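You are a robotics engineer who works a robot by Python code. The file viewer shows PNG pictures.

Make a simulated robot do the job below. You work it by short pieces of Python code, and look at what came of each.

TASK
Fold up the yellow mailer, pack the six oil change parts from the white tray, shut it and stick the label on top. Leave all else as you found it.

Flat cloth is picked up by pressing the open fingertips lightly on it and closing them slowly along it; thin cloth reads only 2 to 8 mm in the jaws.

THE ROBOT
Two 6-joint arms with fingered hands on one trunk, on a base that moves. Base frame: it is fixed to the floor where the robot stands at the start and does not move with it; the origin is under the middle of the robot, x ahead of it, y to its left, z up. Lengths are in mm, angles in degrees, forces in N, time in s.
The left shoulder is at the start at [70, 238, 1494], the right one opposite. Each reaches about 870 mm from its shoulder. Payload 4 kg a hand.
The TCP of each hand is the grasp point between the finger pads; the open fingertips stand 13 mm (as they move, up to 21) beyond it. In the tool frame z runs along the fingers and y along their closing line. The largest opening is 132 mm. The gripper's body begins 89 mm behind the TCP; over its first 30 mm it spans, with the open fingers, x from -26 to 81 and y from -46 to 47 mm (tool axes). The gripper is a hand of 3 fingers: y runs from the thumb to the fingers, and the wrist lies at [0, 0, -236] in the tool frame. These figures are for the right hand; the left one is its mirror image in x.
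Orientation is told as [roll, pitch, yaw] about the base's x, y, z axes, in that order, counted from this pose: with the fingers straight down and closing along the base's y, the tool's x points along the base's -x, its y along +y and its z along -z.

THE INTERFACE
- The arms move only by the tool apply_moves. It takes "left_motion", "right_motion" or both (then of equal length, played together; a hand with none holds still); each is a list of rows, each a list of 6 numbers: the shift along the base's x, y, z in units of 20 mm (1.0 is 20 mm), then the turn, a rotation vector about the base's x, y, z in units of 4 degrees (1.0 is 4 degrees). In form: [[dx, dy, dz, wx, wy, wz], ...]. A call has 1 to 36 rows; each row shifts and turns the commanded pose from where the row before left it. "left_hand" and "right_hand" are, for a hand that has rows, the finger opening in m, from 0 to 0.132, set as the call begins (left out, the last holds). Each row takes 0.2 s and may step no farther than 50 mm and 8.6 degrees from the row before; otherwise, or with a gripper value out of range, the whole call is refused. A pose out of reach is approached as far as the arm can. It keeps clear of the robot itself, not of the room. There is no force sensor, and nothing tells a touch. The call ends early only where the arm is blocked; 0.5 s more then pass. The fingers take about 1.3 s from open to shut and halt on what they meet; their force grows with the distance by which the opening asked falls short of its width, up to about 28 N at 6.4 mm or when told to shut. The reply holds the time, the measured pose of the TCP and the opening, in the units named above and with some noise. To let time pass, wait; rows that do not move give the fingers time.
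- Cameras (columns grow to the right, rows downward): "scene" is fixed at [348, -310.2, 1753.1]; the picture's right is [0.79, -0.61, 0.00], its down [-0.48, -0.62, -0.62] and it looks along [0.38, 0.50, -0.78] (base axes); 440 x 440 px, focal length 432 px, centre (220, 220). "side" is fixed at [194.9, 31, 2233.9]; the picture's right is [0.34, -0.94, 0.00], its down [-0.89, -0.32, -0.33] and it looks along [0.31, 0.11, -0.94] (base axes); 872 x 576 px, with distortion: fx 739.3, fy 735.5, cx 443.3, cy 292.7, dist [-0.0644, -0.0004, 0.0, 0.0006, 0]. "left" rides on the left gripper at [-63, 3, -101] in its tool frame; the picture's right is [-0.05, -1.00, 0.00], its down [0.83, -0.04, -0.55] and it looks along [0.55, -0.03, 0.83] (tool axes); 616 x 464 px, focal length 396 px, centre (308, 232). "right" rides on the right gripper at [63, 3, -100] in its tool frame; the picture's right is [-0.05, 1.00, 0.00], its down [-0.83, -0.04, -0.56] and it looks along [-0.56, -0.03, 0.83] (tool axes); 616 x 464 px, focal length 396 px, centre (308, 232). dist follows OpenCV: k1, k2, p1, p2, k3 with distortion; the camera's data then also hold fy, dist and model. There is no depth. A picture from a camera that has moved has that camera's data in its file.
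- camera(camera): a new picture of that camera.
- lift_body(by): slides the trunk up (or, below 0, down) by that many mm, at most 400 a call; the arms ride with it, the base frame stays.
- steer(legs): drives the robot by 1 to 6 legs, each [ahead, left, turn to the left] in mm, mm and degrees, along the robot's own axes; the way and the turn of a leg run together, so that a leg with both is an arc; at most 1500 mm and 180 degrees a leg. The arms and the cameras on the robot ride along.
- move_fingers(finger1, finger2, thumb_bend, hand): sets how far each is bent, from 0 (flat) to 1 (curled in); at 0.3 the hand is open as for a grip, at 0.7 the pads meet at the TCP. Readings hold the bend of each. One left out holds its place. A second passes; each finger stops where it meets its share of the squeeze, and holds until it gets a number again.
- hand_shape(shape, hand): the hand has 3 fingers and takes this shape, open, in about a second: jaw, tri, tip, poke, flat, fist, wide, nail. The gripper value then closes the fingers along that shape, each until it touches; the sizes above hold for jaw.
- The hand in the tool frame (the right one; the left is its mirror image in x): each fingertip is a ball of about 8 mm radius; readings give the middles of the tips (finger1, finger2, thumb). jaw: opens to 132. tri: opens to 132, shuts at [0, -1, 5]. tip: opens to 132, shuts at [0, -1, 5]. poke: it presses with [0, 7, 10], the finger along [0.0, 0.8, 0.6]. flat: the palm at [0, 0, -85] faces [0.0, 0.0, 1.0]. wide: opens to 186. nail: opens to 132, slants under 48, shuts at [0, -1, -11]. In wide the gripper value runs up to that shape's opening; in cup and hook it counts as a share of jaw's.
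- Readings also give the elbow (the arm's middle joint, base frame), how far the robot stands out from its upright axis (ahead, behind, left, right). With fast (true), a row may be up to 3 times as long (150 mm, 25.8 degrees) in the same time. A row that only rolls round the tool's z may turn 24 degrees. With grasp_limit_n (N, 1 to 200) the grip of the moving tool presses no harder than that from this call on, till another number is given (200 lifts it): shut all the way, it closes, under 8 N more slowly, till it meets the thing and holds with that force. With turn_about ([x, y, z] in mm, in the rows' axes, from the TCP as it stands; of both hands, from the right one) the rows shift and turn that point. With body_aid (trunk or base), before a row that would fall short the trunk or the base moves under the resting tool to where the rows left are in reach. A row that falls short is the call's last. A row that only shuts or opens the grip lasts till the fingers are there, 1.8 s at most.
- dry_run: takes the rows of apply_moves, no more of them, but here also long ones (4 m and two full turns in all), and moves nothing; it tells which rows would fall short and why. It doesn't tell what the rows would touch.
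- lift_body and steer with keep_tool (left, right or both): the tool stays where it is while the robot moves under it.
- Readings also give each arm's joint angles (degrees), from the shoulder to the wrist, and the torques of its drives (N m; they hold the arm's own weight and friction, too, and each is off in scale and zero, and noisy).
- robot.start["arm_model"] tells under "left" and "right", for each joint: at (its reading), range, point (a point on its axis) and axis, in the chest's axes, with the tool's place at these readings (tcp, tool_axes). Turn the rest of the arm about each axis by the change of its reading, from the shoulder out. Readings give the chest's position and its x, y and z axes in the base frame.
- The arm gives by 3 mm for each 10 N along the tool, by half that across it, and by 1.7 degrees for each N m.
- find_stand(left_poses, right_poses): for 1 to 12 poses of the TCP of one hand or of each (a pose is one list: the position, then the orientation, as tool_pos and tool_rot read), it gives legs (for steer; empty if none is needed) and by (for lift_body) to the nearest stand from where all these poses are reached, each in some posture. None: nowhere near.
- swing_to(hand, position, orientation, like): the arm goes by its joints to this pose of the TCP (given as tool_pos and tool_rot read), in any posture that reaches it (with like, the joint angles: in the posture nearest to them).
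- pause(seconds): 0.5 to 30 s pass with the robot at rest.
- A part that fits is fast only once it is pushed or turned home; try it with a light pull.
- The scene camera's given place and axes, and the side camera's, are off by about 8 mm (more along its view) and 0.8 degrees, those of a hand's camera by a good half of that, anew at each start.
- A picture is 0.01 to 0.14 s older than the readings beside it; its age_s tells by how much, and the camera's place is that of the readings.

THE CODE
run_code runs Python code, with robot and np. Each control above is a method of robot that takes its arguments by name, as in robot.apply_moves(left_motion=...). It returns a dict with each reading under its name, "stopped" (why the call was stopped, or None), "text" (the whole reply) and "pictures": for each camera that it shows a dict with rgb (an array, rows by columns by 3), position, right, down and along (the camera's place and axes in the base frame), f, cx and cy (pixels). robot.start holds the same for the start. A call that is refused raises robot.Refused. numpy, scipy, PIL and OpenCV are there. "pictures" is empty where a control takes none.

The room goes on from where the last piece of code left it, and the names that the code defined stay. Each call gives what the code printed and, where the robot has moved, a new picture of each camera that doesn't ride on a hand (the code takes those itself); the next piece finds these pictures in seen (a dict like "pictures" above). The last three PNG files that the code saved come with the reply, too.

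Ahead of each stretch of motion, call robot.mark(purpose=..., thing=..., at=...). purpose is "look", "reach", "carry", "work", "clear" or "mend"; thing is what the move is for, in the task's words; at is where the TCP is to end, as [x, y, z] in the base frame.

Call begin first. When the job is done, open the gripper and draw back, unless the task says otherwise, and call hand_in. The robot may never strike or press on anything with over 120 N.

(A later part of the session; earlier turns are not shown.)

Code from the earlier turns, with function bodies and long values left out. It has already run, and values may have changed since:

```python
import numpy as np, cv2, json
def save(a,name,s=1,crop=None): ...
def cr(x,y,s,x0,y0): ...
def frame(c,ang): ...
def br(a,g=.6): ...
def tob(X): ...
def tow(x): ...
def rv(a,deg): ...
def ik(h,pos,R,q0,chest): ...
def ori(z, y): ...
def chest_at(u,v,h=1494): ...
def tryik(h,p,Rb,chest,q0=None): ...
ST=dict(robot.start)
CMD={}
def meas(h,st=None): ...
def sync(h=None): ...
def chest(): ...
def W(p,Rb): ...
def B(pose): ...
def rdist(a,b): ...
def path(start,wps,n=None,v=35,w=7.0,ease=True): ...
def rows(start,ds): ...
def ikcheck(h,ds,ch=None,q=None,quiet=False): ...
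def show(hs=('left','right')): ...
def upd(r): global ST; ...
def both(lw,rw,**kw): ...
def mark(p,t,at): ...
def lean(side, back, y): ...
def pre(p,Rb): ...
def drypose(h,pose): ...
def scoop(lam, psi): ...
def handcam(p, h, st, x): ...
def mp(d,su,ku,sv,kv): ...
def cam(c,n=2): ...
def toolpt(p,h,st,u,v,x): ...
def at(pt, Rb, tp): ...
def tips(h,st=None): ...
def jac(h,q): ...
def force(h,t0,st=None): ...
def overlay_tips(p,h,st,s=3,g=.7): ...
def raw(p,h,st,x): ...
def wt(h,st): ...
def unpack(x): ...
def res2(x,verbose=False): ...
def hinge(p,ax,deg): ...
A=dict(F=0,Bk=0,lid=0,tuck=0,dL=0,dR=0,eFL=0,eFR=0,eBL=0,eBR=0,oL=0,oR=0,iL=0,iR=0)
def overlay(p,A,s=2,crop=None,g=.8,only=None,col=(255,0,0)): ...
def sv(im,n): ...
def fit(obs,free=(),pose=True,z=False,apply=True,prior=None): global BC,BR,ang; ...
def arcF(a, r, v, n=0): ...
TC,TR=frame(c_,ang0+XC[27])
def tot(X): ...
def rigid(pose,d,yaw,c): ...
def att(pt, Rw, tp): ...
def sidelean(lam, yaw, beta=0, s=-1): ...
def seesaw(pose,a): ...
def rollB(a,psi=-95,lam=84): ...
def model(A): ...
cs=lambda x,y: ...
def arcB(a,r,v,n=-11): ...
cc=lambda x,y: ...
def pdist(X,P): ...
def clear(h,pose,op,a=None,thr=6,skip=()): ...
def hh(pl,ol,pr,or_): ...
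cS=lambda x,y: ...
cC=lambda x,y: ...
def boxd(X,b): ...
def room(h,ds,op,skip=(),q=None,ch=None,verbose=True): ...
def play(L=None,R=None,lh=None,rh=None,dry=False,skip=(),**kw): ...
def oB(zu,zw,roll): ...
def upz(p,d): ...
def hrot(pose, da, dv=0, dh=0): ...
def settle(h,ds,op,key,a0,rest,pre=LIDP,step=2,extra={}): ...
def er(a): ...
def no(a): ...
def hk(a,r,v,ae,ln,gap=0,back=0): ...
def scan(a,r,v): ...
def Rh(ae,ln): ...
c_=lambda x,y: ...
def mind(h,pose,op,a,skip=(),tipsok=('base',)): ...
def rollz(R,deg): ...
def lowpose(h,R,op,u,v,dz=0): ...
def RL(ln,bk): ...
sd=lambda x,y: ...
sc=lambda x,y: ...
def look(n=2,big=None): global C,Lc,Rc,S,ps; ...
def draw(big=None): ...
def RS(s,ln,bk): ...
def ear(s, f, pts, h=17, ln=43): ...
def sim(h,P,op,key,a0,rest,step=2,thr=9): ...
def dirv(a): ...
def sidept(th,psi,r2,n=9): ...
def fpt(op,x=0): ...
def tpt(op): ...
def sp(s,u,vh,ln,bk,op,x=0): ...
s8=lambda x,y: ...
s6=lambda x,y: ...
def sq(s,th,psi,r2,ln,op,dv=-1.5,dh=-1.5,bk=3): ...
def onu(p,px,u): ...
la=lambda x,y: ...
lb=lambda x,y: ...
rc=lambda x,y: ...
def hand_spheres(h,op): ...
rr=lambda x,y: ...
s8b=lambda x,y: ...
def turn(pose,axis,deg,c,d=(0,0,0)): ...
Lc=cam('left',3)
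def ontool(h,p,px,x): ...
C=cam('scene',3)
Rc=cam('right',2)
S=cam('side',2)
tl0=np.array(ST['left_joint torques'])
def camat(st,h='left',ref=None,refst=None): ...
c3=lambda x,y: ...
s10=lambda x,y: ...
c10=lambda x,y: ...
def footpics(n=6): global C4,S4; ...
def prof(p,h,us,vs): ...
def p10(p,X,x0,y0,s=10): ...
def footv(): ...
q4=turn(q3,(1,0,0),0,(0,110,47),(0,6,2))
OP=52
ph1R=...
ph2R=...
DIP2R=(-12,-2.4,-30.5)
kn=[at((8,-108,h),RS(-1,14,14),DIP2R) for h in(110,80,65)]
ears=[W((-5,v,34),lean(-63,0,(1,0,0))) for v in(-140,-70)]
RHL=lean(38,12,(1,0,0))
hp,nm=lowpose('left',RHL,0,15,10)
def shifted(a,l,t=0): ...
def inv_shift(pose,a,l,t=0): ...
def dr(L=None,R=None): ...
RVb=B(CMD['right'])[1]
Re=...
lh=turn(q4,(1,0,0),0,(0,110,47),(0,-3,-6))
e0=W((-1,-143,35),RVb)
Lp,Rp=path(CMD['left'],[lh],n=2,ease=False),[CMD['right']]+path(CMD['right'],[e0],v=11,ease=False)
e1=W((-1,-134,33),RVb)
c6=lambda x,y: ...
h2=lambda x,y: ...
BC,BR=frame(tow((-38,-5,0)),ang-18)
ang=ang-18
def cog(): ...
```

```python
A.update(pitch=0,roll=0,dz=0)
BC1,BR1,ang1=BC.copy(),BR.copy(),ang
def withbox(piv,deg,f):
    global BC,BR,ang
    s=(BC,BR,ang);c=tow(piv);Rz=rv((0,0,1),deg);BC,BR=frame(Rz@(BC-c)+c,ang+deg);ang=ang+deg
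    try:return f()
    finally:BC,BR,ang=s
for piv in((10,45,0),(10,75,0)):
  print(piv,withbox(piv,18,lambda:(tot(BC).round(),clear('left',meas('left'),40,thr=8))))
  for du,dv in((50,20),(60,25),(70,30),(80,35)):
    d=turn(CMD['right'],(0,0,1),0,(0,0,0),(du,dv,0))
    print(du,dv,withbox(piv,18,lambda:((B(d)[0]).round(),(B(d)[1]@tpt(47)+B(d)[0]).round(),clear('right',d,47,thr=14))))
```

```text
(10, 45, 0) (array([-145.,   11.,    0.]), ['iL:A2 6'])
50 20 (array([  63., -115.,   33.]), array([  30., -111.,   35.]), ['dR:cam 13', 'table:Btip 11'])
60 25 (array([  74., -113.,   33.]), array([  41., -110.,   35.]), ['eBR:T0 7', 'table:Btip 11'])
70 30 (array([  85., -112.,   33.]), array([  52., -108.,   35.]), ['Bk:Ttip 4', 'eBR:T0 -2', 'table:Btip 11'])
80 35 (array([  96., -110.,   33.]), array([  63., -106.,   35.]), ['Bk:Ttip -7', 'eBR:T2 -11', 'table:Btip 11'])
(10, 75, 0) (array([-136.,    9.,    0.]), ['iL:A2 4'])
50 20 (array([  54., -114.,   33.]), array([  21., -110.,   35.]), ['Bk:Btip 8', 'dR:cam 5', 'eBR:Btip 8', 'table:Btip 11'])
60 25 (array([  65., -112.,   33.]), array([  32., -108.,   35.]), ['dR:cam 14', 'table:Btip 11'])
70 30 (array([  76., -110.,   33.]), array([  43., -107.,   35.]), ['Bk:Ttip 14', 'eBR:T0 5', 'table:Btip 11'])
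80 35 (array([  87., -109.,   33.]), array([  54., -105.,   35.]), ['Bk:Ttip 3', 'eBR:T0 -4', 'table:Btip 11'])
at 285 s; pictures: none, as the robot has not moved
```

```python
w1=turn(CMD['right'],(0,0,1),0,(0,0,0),(38,14,0));w2=turn(CMD['right'],(0,0,1),0,(0,0,0),(73,36,0))
d=path(CMD['right'],[w1,w2],v=11)
play(R=d,dry=True)
mark('mend','yellow mailer: push it back square onto the table',w2[0])
play(R=d)
Rz=rv((0,0,1),18);c=tow((10,55,0));BC,BR=frame(Rz@(BC-c)+c,ang+18);ang+=18
look(3)
save(br(C['rgb'],.7),'a.png',6,(25,120,185,320))
```

```text
right room {'tray': (35, 'wrist', 1)}
right rows 9 ik err 0.0 margin 16 maxstep 2 end q [  6.   7.   0.  59.  71. -82. -15.] []
every row is in reach
at 288 s; pictures: scene, side, b.png, c.png, a.png
```

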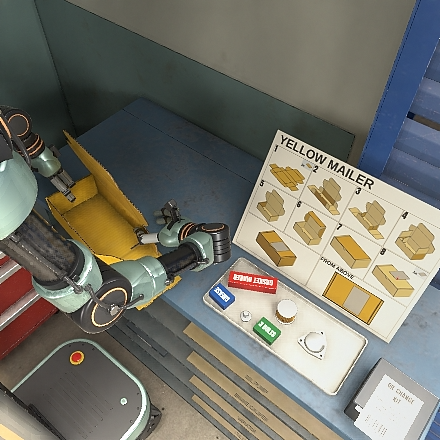

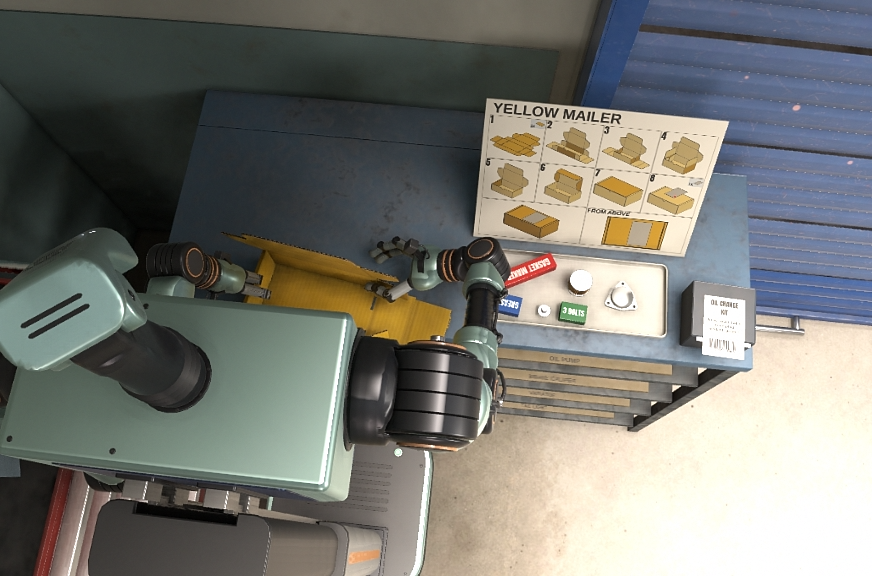

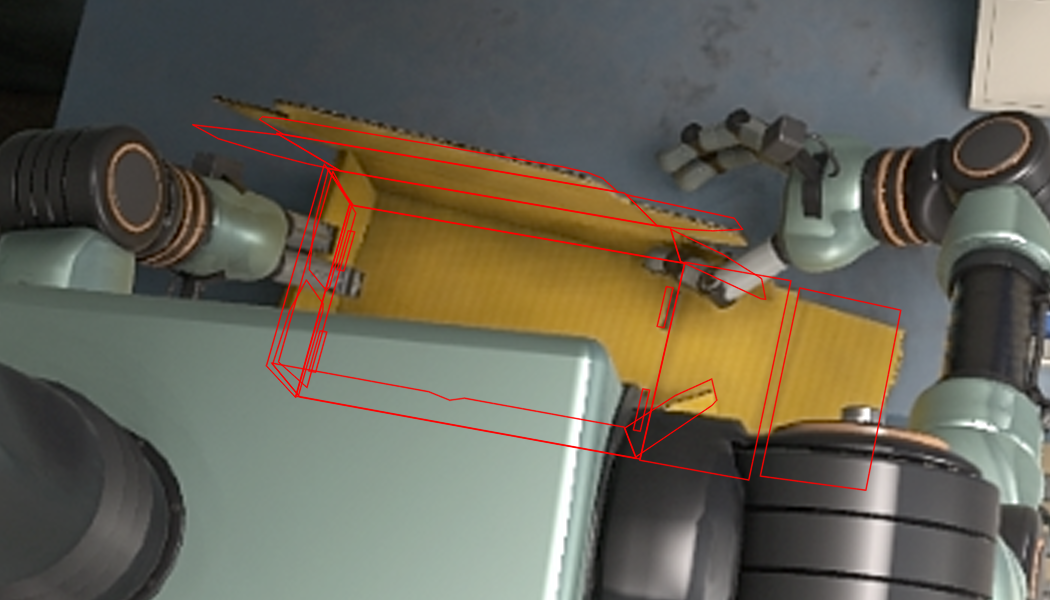

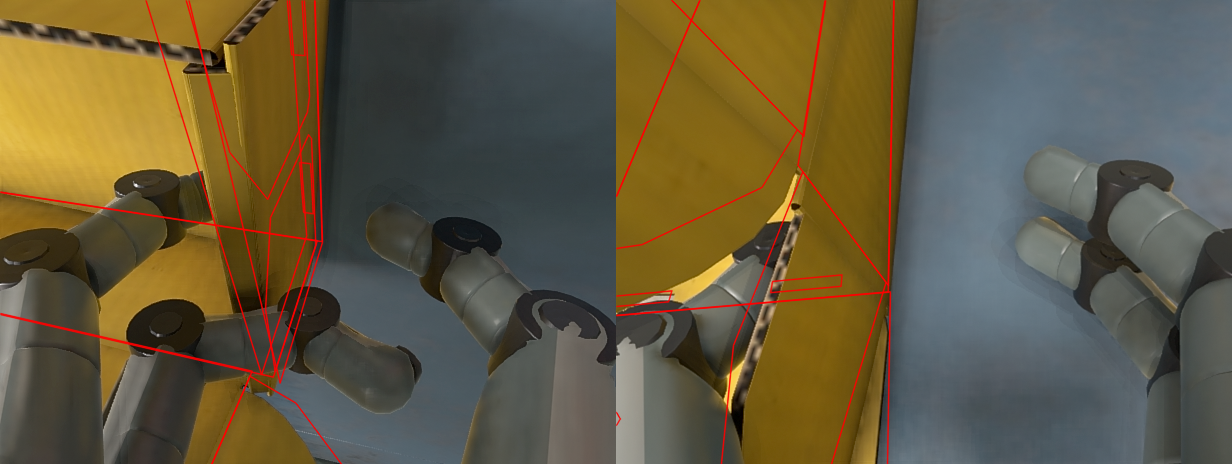

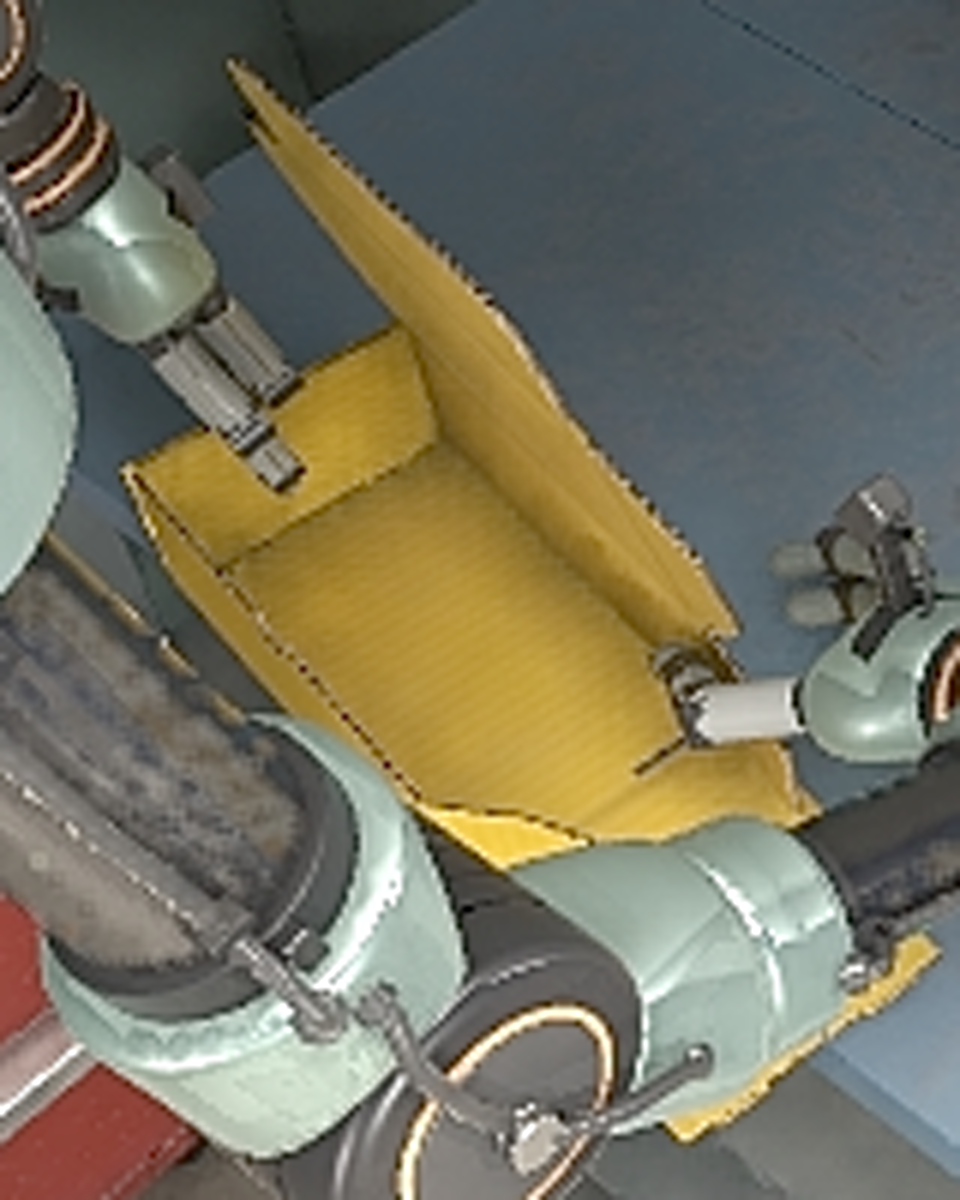

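```python
h1=lambda x,y:(x,y)
fit([(C,'oL',(-67.5,182.9),c6(125,467)),(C,'F',(-136.2,-110.3),c6(418,800)),(C,'iR',(60.6,-256.3),c6(935,945)),(C,'iR',(-60.6,-256.3),c6(680,1135)),(C,'dL',(237.6,162),c6(250,125)),
(Lc,'F',(-136.2,110.3),(213,58)),(Lc,'oL',(-67.5,182.9),(228,44)),(Lc,'oL',(67.5,182.9),(270,394)),
(Rc,'Bk',(136.2,-110.3),(796-616,207)),(Rc,'base',(66.7,-112.8,-1),(888-616,317)),(S,'dL',(237.6,162),sd(214,98)),(S,'iR',(60.6,-256.3),sd(901,328))],free=('F','Bk','lid'))
print('table',tot(BC),'yaw vs table',ang-np.degrees(np.arctan2(TR[1,0],TR[0,0])),'cog',tot(tow(cog())))
print(tips('left'),tips('right'),B(CMD['left'])[0],B(CMD['right'])[0])
print('robot in box',tob(np.r_[ST['robot x, y, heading'][:2],BC[2]]),ST['robot x, y, heading'][2]-ang)
print('flap corners in table',[tot(tow((u,v,0))).round() for u,v in((-67.5,-113),(-67.5,-183),(-63,-220),(-60.6,-256))])
draw()
```

```text
oL (-67.5, 182.9) [-0.8  0.4]; F (-136.2, -110.3) [ 0.1 -0.3]; iR (60.6, -256.3) [0.4 1.1]; iR (-60.6, -256.3) [0.5 0.9]; dL (237.6, 162) [-2.3 -2.7]; F (-136.2, 110.3) [ 0.2 -0. ]; oL (-67.5, 182.9) [-2.8  0.6]; oL (67.5, 182.9) [-2.   0.6]; Bk (136.2, -110.3) [ -0. -20.]; base (66.7, -112.8, -1) [-6.8 -8.7]; dL (237.6, 162) [-1.6 -0.4]; iR (60.6, -256.3) [0.9 0.9]; 
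shift [ 6.4 -0.8 -4.4 -0. ] {'F': 91.4, 'Bk': 89.0, 'lid': 14.7}
table [-135.3    9.5    0. ] yaw vs table -8.850891339941306 cog [-122.2   -2.    61.2]
[[-13.5  93.7  39.8]
 [ -0.4 146.7  80.9]
 [ -0.5 145.2  33.3]] [[122.5 -84.   36.7]
 [119.5 -96.1  16.3]
 [ 54.6 -97.7  35.6]] [  1.7 116.3  39.7] [ 88.1 -99.2  33. ]
robot in box [-334.8  -79.7    0. ] 9.522258124417956
flap corners in table [array([-219.,  -92.,    0.]), array([-230., -161.,    0.]), array([-231., -198.,    0.]), array([-235., -234.,    0.])]
at 288 s; pictures: a.png, b.png, c.png
```

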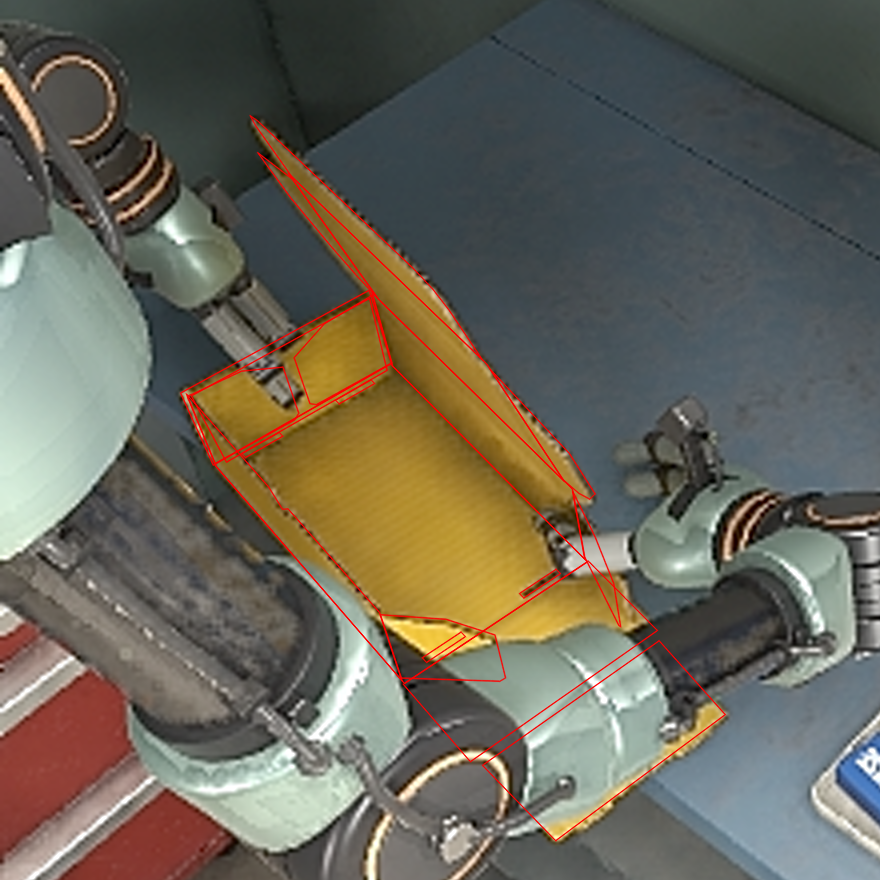

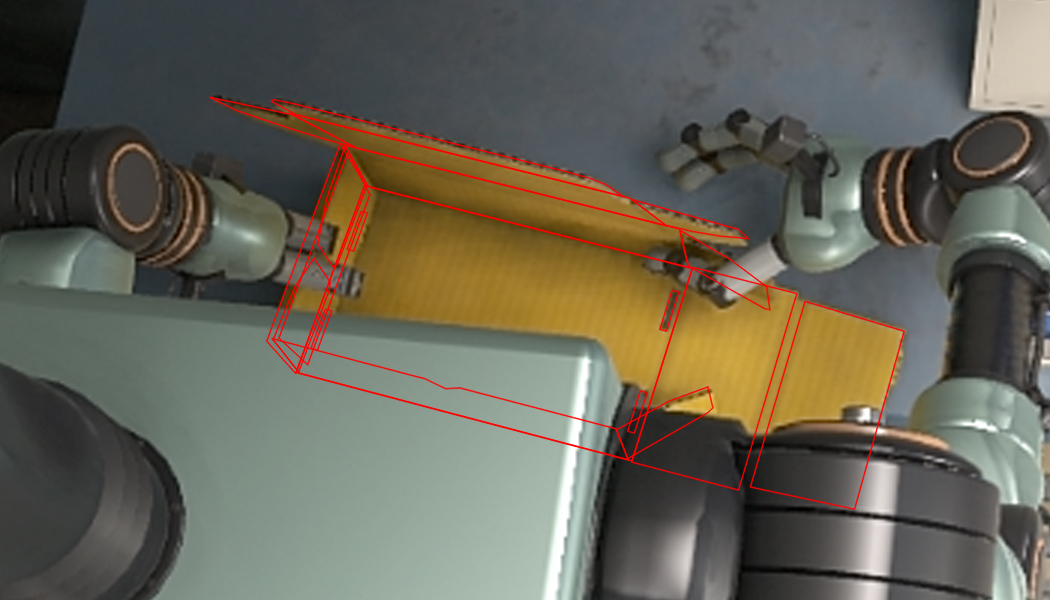

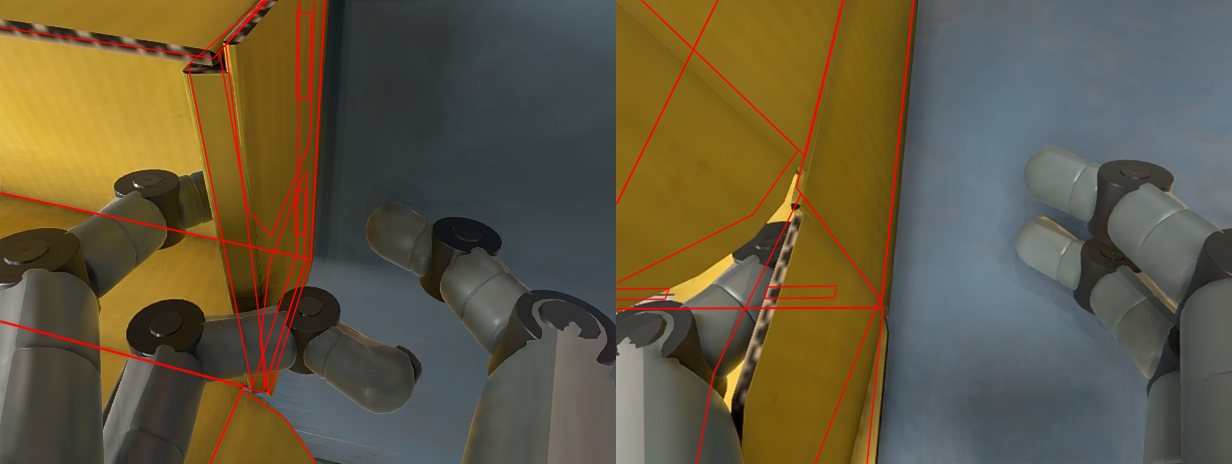

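```python
w3=turn(CMD['right'],(0,0,1),0,(0,0,0),(13,1,0))
play(R=path(CMD['right'],[w3],v=7,ease=False))
Rz=rv((0,0,1),3.6);c=tow((-13,102,0));BC,BR=frame(Rz@(BC-c)+c,ang+3.6);ang+=3.6
r1=turn(w3,(0,0,1),0,(0,0,0),(-9,-20,1));r2=turn(w3,(0,0,1),0,(0,0,0),(-26,-88,4))
l1=turn(CMD['left'],(0,0,1),0,(0,0,0),(0,-6,12));l2=turn(CMD['left'],(0,0,1),0,(0,0,0),(-3,-2,68))
Lp,Rp=both([l1,l2],[r1,r2],v=18)
print([clear('right',d,47,thr=6) for d in Rp]);play(L=Lp,R=Rp,dry=True)
look(2)
```

```text
[['Bk:Ttip 6', 'eBR:T0 -1'], ['eBR:T2 3'], ['eBR:T2 2'], ['eBR:T2 3'], [], [], []]
left room {}
right room {'tray': (28, 'palm', 6)}
left rows 7 ik err 3.7 margin 0 maxstep 2 end q [ -19.   -9.    0.  120.    8.  -90. -102.] [(2, 2), (3, 2), (4, 3), (5, 3), (6, 4)]
right rows 7 ik err 0.0 margin 17 maxstep 2 end q [  3.  17.   0.  60.  81. -86. -19.] []
left hand would fall short: row 4, 5, 6 (row 4: the arm would meet the robot's body; short by 7.0 mm and 0.0 degrees; no clear posture reaches the last pose from here; it does with the base -100.0 mm ahead and 0.0 to the left; it does with the tool turned by [-10.0, -12.0, 0.0] degrees about the base axes; with body_aid the robot looks for a place from which the rows are in reach)
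at 289 s; pictures: scene, side, a.png, b.png, c.png
```

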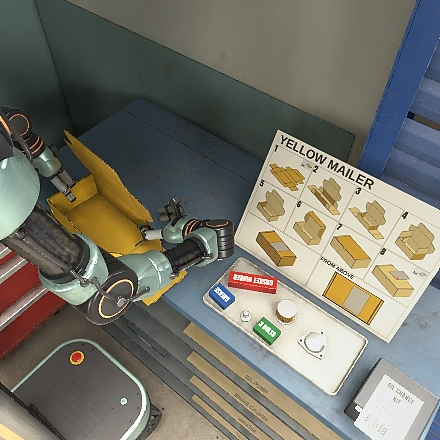

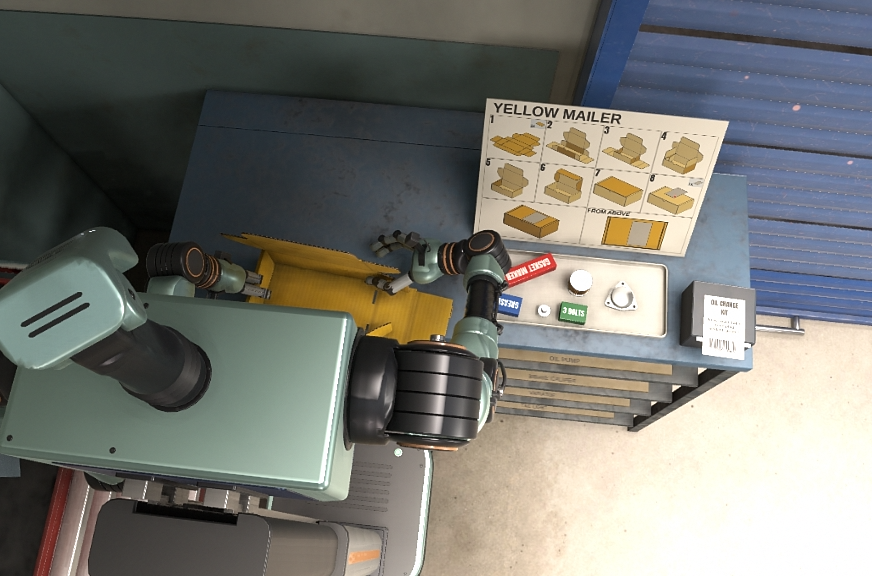

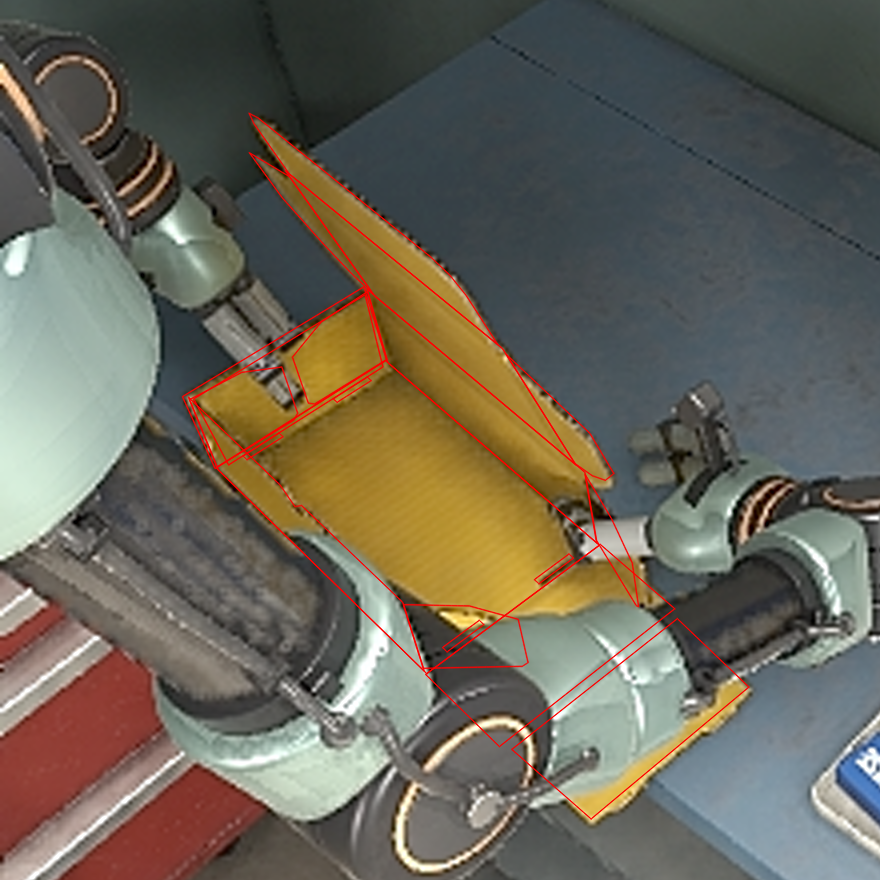

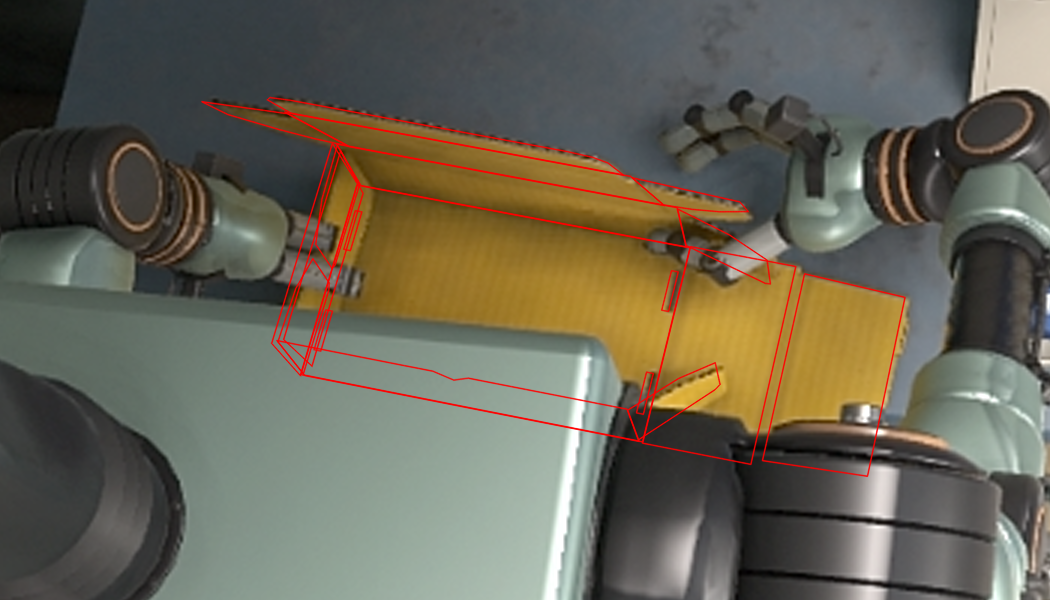

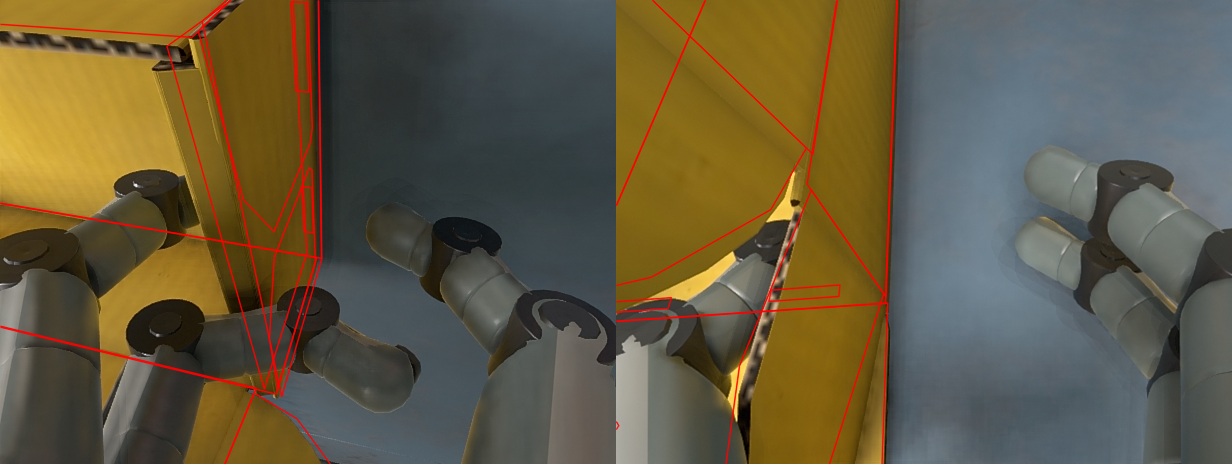

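```python
def defs():
    global ph1R,ph2R,kn,ears,hp,RHL,Re
    ph1R=[sp(-1,-50,sidept(th,0,r2,n),ln,bk,OP,12) for th,r2,n,ln,bk in[(0,36,27,10,36),(15,42,24,11,35),(30,47,20,14,32)]]+[sp(-1,u,sidept(th,0,r2,n),ln,bk,OP,12) for u,th,r2,n,ln,bk in[(-42,45,52,14,20,24),(-18,60,55,10,24,14),(4,76,56,9,26,6),(12,90,57,9,27,3)]]
    ph2R=[sp(-1,0,sidept(th,psi,r2),ln,3,OP) for th,psi,r2,ln in[(93,10,56,27),(93,26,55,27)]]+[sq(-1,*x) for x in[(91,50,53,27,OP),(91,70,50,26,OP)]]
    kn=[at((8,-107,h),RS(-1,ln,14),DIP2R) for h,ln in((110,20),(80,17),(65,16))]
    Re=rollz(lean(-60,4,(1,0,0)),6)
    ears=[W((0,v,33),Re) for v in(-185,-140,-85)]
    RHL=lean(39,8,(1,0,0));hp,nm=lowpose('left',RHL,0,8,22)
defs();print(mind('left',hp,0,{},skip=('base',)),mind('left',upz(hp,-3),0,{},skip=('base',)))
def margins(h,ds,ch,q=None):
    q=np.array(ST[h+'_joint angles']) if q is None else q;o=[]
    for d in ds:
        q,e,m=ik(h,d[0],d[1],q,ch);o.append(round(m,1) if e<1 else -round(e))
    return o
for a in(-120,-140,-160,-180):
  for l in(40,50,60,70):
    ch=shifted(a,l);o=margins('right',ears+ph1R[:1]+ph2R[-1:]+kn,ch);print(a,l,np.array(o),'L',np.array(margins('left',[upz(hp,90),hp],ch)))
```

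```text
(np.float64(10.798918269913372), 'iL:palm') (np.float64(8.281818680032607), 'iL:palm')
-120 40 [ 26.8  22.2  16.3  17.1   4.3  -6.  -10.  -10. ] L [-17  -5]
-120 50 [27.7 23.2 17.4 18.7  6.   0.  -3.  -4. ] L [-23 -11]
-120 60 [28.6 24.2 18.4 20.4  7.7  1.9  0.8  0.6] L [-30 -18]
-120 70 [29.4 25.2 19.5 22.   9.4  3.9  2.6  2.3] L [-37 -24]
-140 40 [26.  21.6 15.9 16.9  4.6 -4.  -7.  -8. ] L [-14  -2]
-140 50 [26.9 22.6 17.  18.4  6.2  0.6 -1.  -2. ] L [-20  -8]
-140 60 [27.7 23.5 18.  20.   7.8  2.4  1.3  1.1] L [-27 -15]
-140 70 [28.5 24.5 19.  21.6  9.4  4.2  3.   2.7] L [-34 -21]
-160 40 [25.2 21.  15.6 16.6  4.9 -2.  -5.  -6. ] L [-11.    0.3]
-160 50 [26.  22.  16.6 18.1  6.4  1.2  0.3  0.2] L [-17  -5]
-160 60 [26.8 22.9 17.6 19.6  7.9  2.9  1.8  1.6] L [-24 -11]
-160 70 [27.3 23.7 18.6 21.1  9.4  4.5  3.4  3.1] L [-31 -18]
-180 40 [21.8 20.5 15.3 16.3  5.2  0.2 -3.  -3. ] L [-7.   0.7]
-180 50 [16.6 21.3 16.2 17.8  6.6  1.7  0.8  0.7] L [-14  -1]
-180 60 [ 8.7 22.2 17.2 19.2  8.   3.3  2.3  2.1] L [-21  -8]
-180 70 [-3.  22.7 18.1 20.7  9.4  4.9  3.7  3.5] L [-27 -14]
at 289 s; pictures: none, as the robot has not moved
```

```python
l1=turn(CMD['left'],(1,0,0),-1,(0,100,40),(0,-6,12));l2=turn(CMD['left'],(1,0,0),-9,(0,100,40),(-8,-2,70))
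RHL=lean(40,8,(1,0,0));hp,nm=lowpose('left',RHL,0,8,22)
park=W((-12,78,118),lean(42,12,(1,0,0)))
Lp,Rp=both([l1,l2],[r1,r2],v=18)
Lq=path(l2,[park],v=25,w=8);Rq=path(r2,[W((35,-194,36),Re),ears[0]],n=len(Lq))
print([clear('left',d,50,thr=10) for d in Lq]);print([clear('right',d,op,thr=8) for d,op in zip(Rq,np.clip(47+18*np.arange(len(Rq)),0,120))])
play(L=Lp+Lq,R=Rp+Rq,dry=True)
ent=[W((-2,42,70),lean(42,10,(1,0,0))),hp]
Le=path(park,ent,v=18);print([mind('left',d,0,{},skip=('base',)) for d in Le])
ch=shifted(-180,45);print(margins('left',[park]+Le,ch),margins('right',ears,ch))
```

```text
[[], [], [], [], [], ['lid:B1 8', 'dL:B1 8'], ['lid:B1 4', 'dL:B1 5'], ['lid:B1 2', 'dL:B1 2'], ['lid:B1 2', 'dL:B1 1'], ['lid:B1 3', 'dL:B1 1'], ['lid:A1 6', 'dL:B1 2'], ['lid:A1 4', 'dL:B1 3'], ['lid:A1 4', 'dL:A1 4'], ['lid:A1 4', 'dL:A1 4']]
[[], [], [], [], [], [], [], [], [], [], [], [], [], []]
left room {}
right room {'tray': (28, 'palm', 6)}
left rows 21 ik err 0.0 margin 1 maxstep 8 end q [-17.   7.   0. 112.  49. -86.   0.] []
right rows 21 ik err 0.0 margin 17 maxstep 3 end q [-14.  17.   0.  80.  82. -74. -14.] []
every row is in reach

[(np.float64(15.981914060146508), 'dL:A0'), (np.float64(14.191696318843356), 'dL:A0'), (np.float64(14.021935448964953), 'dL:A0'), (np.float64(13.62464628828932), 'dL:palm'), (np.float64(13.326712580999477), 'dL:palm'), (np.float64(13.335371659324167), 'dL:palm'), (np.float64(12.67798026850408), 'iL:B0'), (np.float64(9.01283032605403), 'iL:palm')]
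[np.float64(7.0), np.float64(6.3), np.float64(5.2), np.float64(4.1), np.float64(3.1), np.float64(2.3), np.float64(1.6), np.float64(0.9), np.float64(0.7)] [np.float64(19.6), np.float64(20.9), np.float64(15.8)]
at 289 s; pictures: scene, side
```

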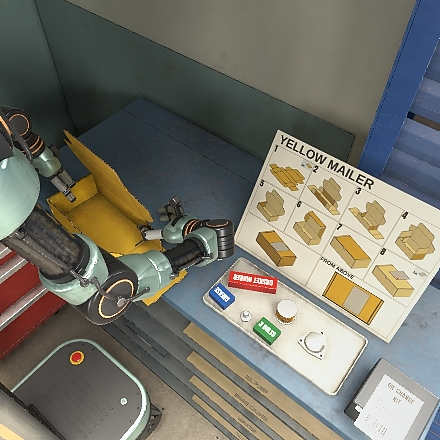

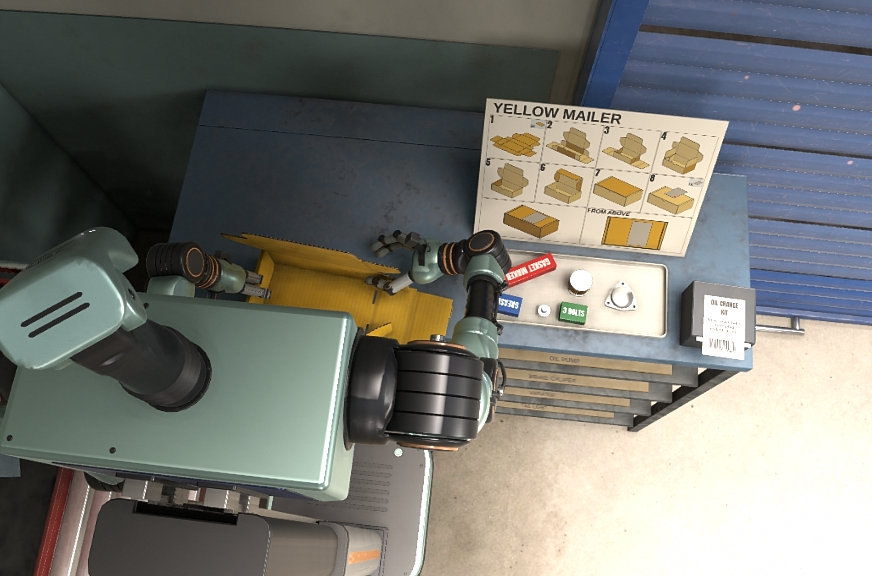

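```python
l2=turn(CMD['left'],(1,0,0),-9,(0,100,40),(-16,-2,70))
park=W((-28,70,104),lean(42,12,(1,0,0)))
Lp,Rp=both([l1,l2],[r1,r2],v=20)
Lq=path(l2,[park],v=25,w=8.3);Rq=path(r2,[W((35,-194,36),Re),ears[0]],n=len(Lq))
print([clear('left',d,45,thr=10) for d in Lq])
mark('clear','yellow mailer',r2[0]);play(L=Lp,R=Rp)
mark('reach','yellow mailer: floor hold and right ears',ears[0][0]);play(L=Lq,R=Rq,lh=45,rh=120)
print(ST['left_shape'],ST['left_fingertips'],ST['right_fingertips'])
r=upd(robot.steer(legs=[[-180,45,0]],keep_tool='both'));print(r['text'][-700:])
show();look(2)
```

```text
[[], [], [], [], ['oL:Ttip 8'], ['oL:Ttip 7', 'iL:Ttip 9'], ['oL:Ttip 8', 'iL:Ttip 7'], ['iL:Ttip 8'], [], [], [], [], [], []]
jaw [[-12.7, 30.3, 5.3], [12.2, 31.5, 4.7], [0.5, -30.4, 4.1]] [[12.3, 66.7, 5.4], [-12.9, 67.3, 5.1], [0.1, -68.8, 3.6]]
, 6.68, 0.59, -0.13, 0.02]
left_elbow: [121.1, 553.4, 1188.6]
right_tool_pos: [558.6, 230.5, 916.0]
right_tool_rot: [-8.0, 59.2, -93.7]
right_width: 118.6
right_shape: wide
right_bend: [0.34, 0.34, 0.34]
right_fingertips: [[12.3, 66.7, 5.4], [-12.9, 67.3, 5.1], [0.1, -68.8, 3.6]]
right_joint angles: [29.6, 15.3, 0.0, 23.4, 76.5, -79.3, -29.9]
right_joint torques: [11.37, 4.32, -0.13, 3.93, 0.47, -0.39, 0.04]
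right_elbow: [334.0, 47.7, 1238.9]
trunk travel left (down, up): [-940.0, 0.0]
robot x, y, heading: [15.5, 296.3, 14.1]
stands out: [590.0, 253.0, 295.0, 461.0]
chest position: [19.8, 302.1, 1494.7]
chest axes: [[0.9696, 0.2448, -0.0029], [-0.2448, 0.9696, 0.0005], [0.0029, 0.0002, 1.0]]
left box pos [-27.   70.8 105.5] meas-cmd [1.  0.8 1.5] rot dev [-0.1  0.2  0. ] w 45.6 jaw q [11.7, -3.1, 0.0, 79.1, 39.7, -85.1, -3.3] tq [8.9, -0.72, -0.16, 6.68, 0.59, -0.13, 0.02]
right box pos [   3.6 -183.    33.4] meas-cmd [3.6 2.  0.4] rot dev [-0.5 -0.1 -0.4] w 118.6 wide q [29.6, 15.3, 0.0, 23.4, 76.5, -79.3, -29.9] tq [11.37, 4.32, -0.13, 3.93, 0.47, -0.39, 0.04]
at 298 s; pictures: scene, side, a.png, b.png, c.png
```

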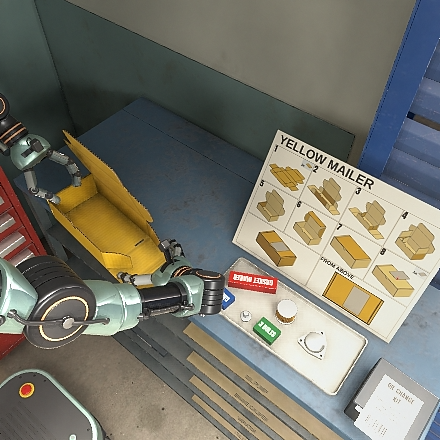

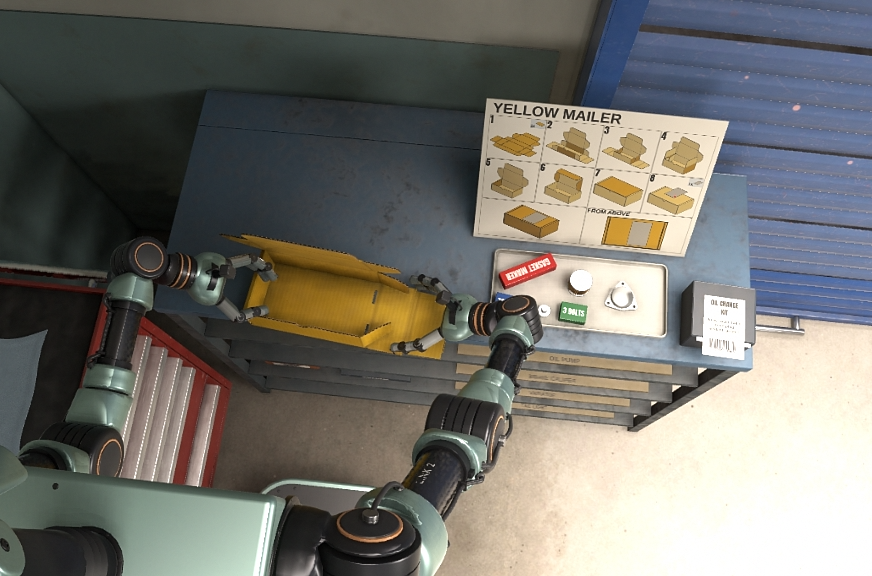

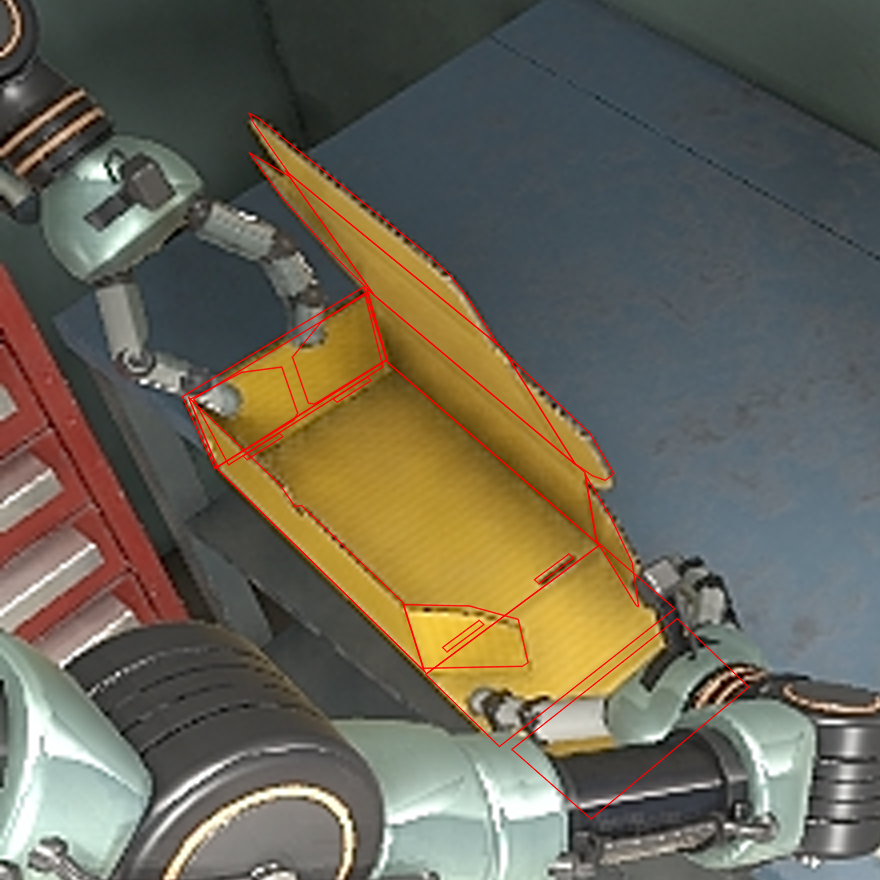

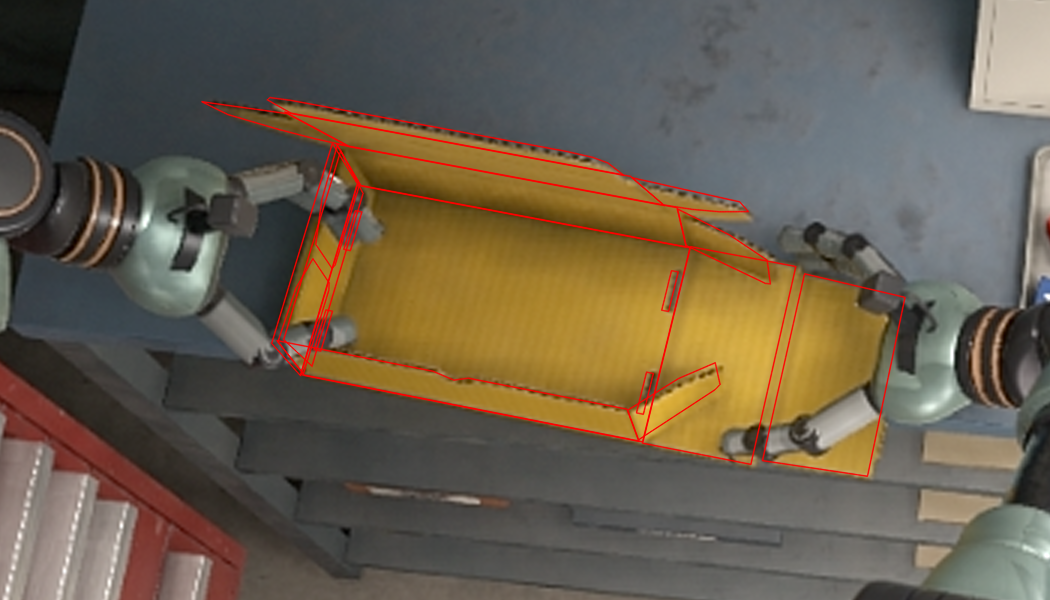

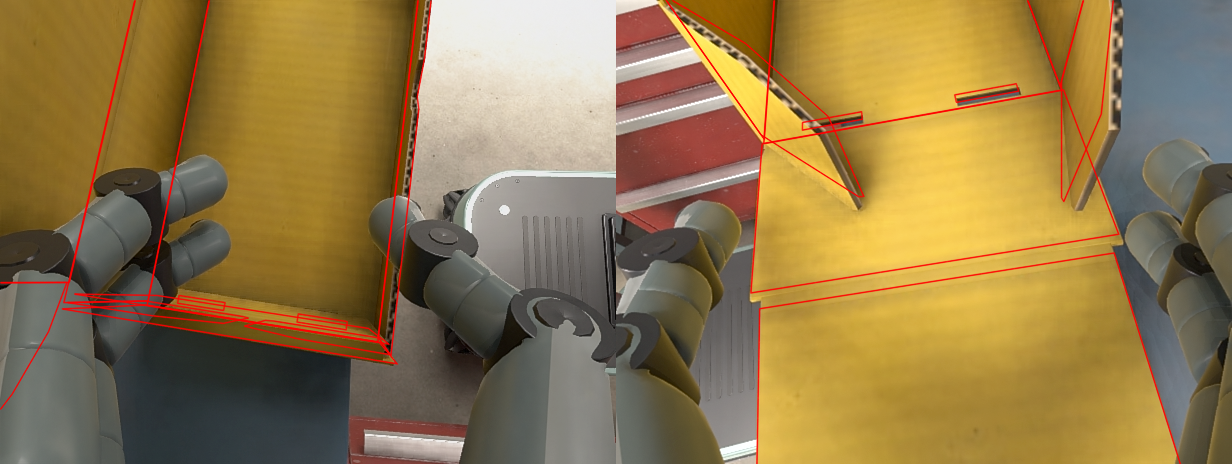

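```python
sync();look(4)
fit([(S,'F',(-136.2,-110.3),sd(629,411)),(S,'iR',(60.6,-256.3),sd(906,300)),(S,'iR',(-60.6,-256.3),sd(870,476)),(S,'base',(35.1,-106.7),sd(672,291)),(S,'dL',(237.6,162),sd(205,101)),(S,'dR',(237.6,-162),sd(751,216)),(S,'oL',(-67.5,182.9),sd(274,342)),
(Rc,'base',(48.9,-106.7),(1020-616,93)),(Rc,'base',(21.3,-106.7),(957-616,104)),(Rc,'oR',(67.5,-182.9),(1123-616,243)),(Rc,'oR',(-67.5,-182.9),(750-616,300)),(Rc,'eBR',(71,-171),(1080-616,209)),(Rc,'eBR',(117.7,-172.4),(1115-616,128)),(Rc,'eFR',(-71,-171),(858-616,207)),(Lc,'oL',(-67.5,182.9),(391,362)),(C,'base',(35.1,-106.7),sc(556,571)),(C,'F',(-136.2,-110.3),sc(404,605))],free=('F','lid','eFR','eBR'))
print('table',tot(BC),'yaw vs table',ang-np.degrees(np.arctan2(TR[1,0],TR[0,0])))
draw();save(br(Lc['rgb'],.7),'a.png',4,(150,260,420,380))
defs();RHL=lean(40,8,(1,0,0));hp,nm=lowpose('left',RHL,0,8,22)
print(margins('left',[hp,upz(hp,-14)],chest()),margins('right',ears+ph1R+ph2R+kn,chest()))
```

```text
F (-136.2, -110.3) [0.5 0.1]; iR (60.6, -256.3) [ 1.3 -0.4]; iR (-60.6, -256.3) [0.3 0.5]; base (35.1, -106.7) [ 0.9 -0.1]; dL (237.6, 162) [0.6 1.5]; dR (237.6, -162) [-2.4 -2. ]; oL (-67.5, 182.9) [ 0.8 -0.7]; base (48.9, -106.7) [ 0.1 -0.5]; base (21.3, -106.7) [ 0.5 -0.6]; oR (67.5, -182.9) [-1.4  0.3]; oR (-67.5, -182.9) [-0.2 -0.8]; eBR (71, -171) [-8.3  1.2]; eBR (117.7, -172.4) [ 0.9 -3.3]; eFR (-71, -171) [0.1 0.1]; oL (-67.5, 182.9) [ 0.1 -6.8]; base (35.1, -106.7) [ 0.4 -0. ]; F (-136.2, -110.3) [-0.1  0.2]; 
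shift [ 1.4 -3.1 -0.5 -0. ] {'F': 90.1, 'lid': 17.3, 'eFR': 44.2, 'eBR': 13.2}
table [-127.7    6.2    0. ] yaw vs table -5.725867238956137
[np.float64(0.3), np.float64(0.7)] [np.float64(21.3), np.float64(21.3), np.float64(16.1), np.float64(17.3), np.float64(20.6), np.float64(24.0), np.float64(27.5), np.float64(25.7), np.float64(20.6), np.float64(15.9), np.float64(13.2), np.float64(10.7), np.float64(8.2), np.float64(6.4), np.float64(1.4), np.float64(0.5), np.float64(0.4)]
at 298 s; pictures: b.png, c.png, a.png
```

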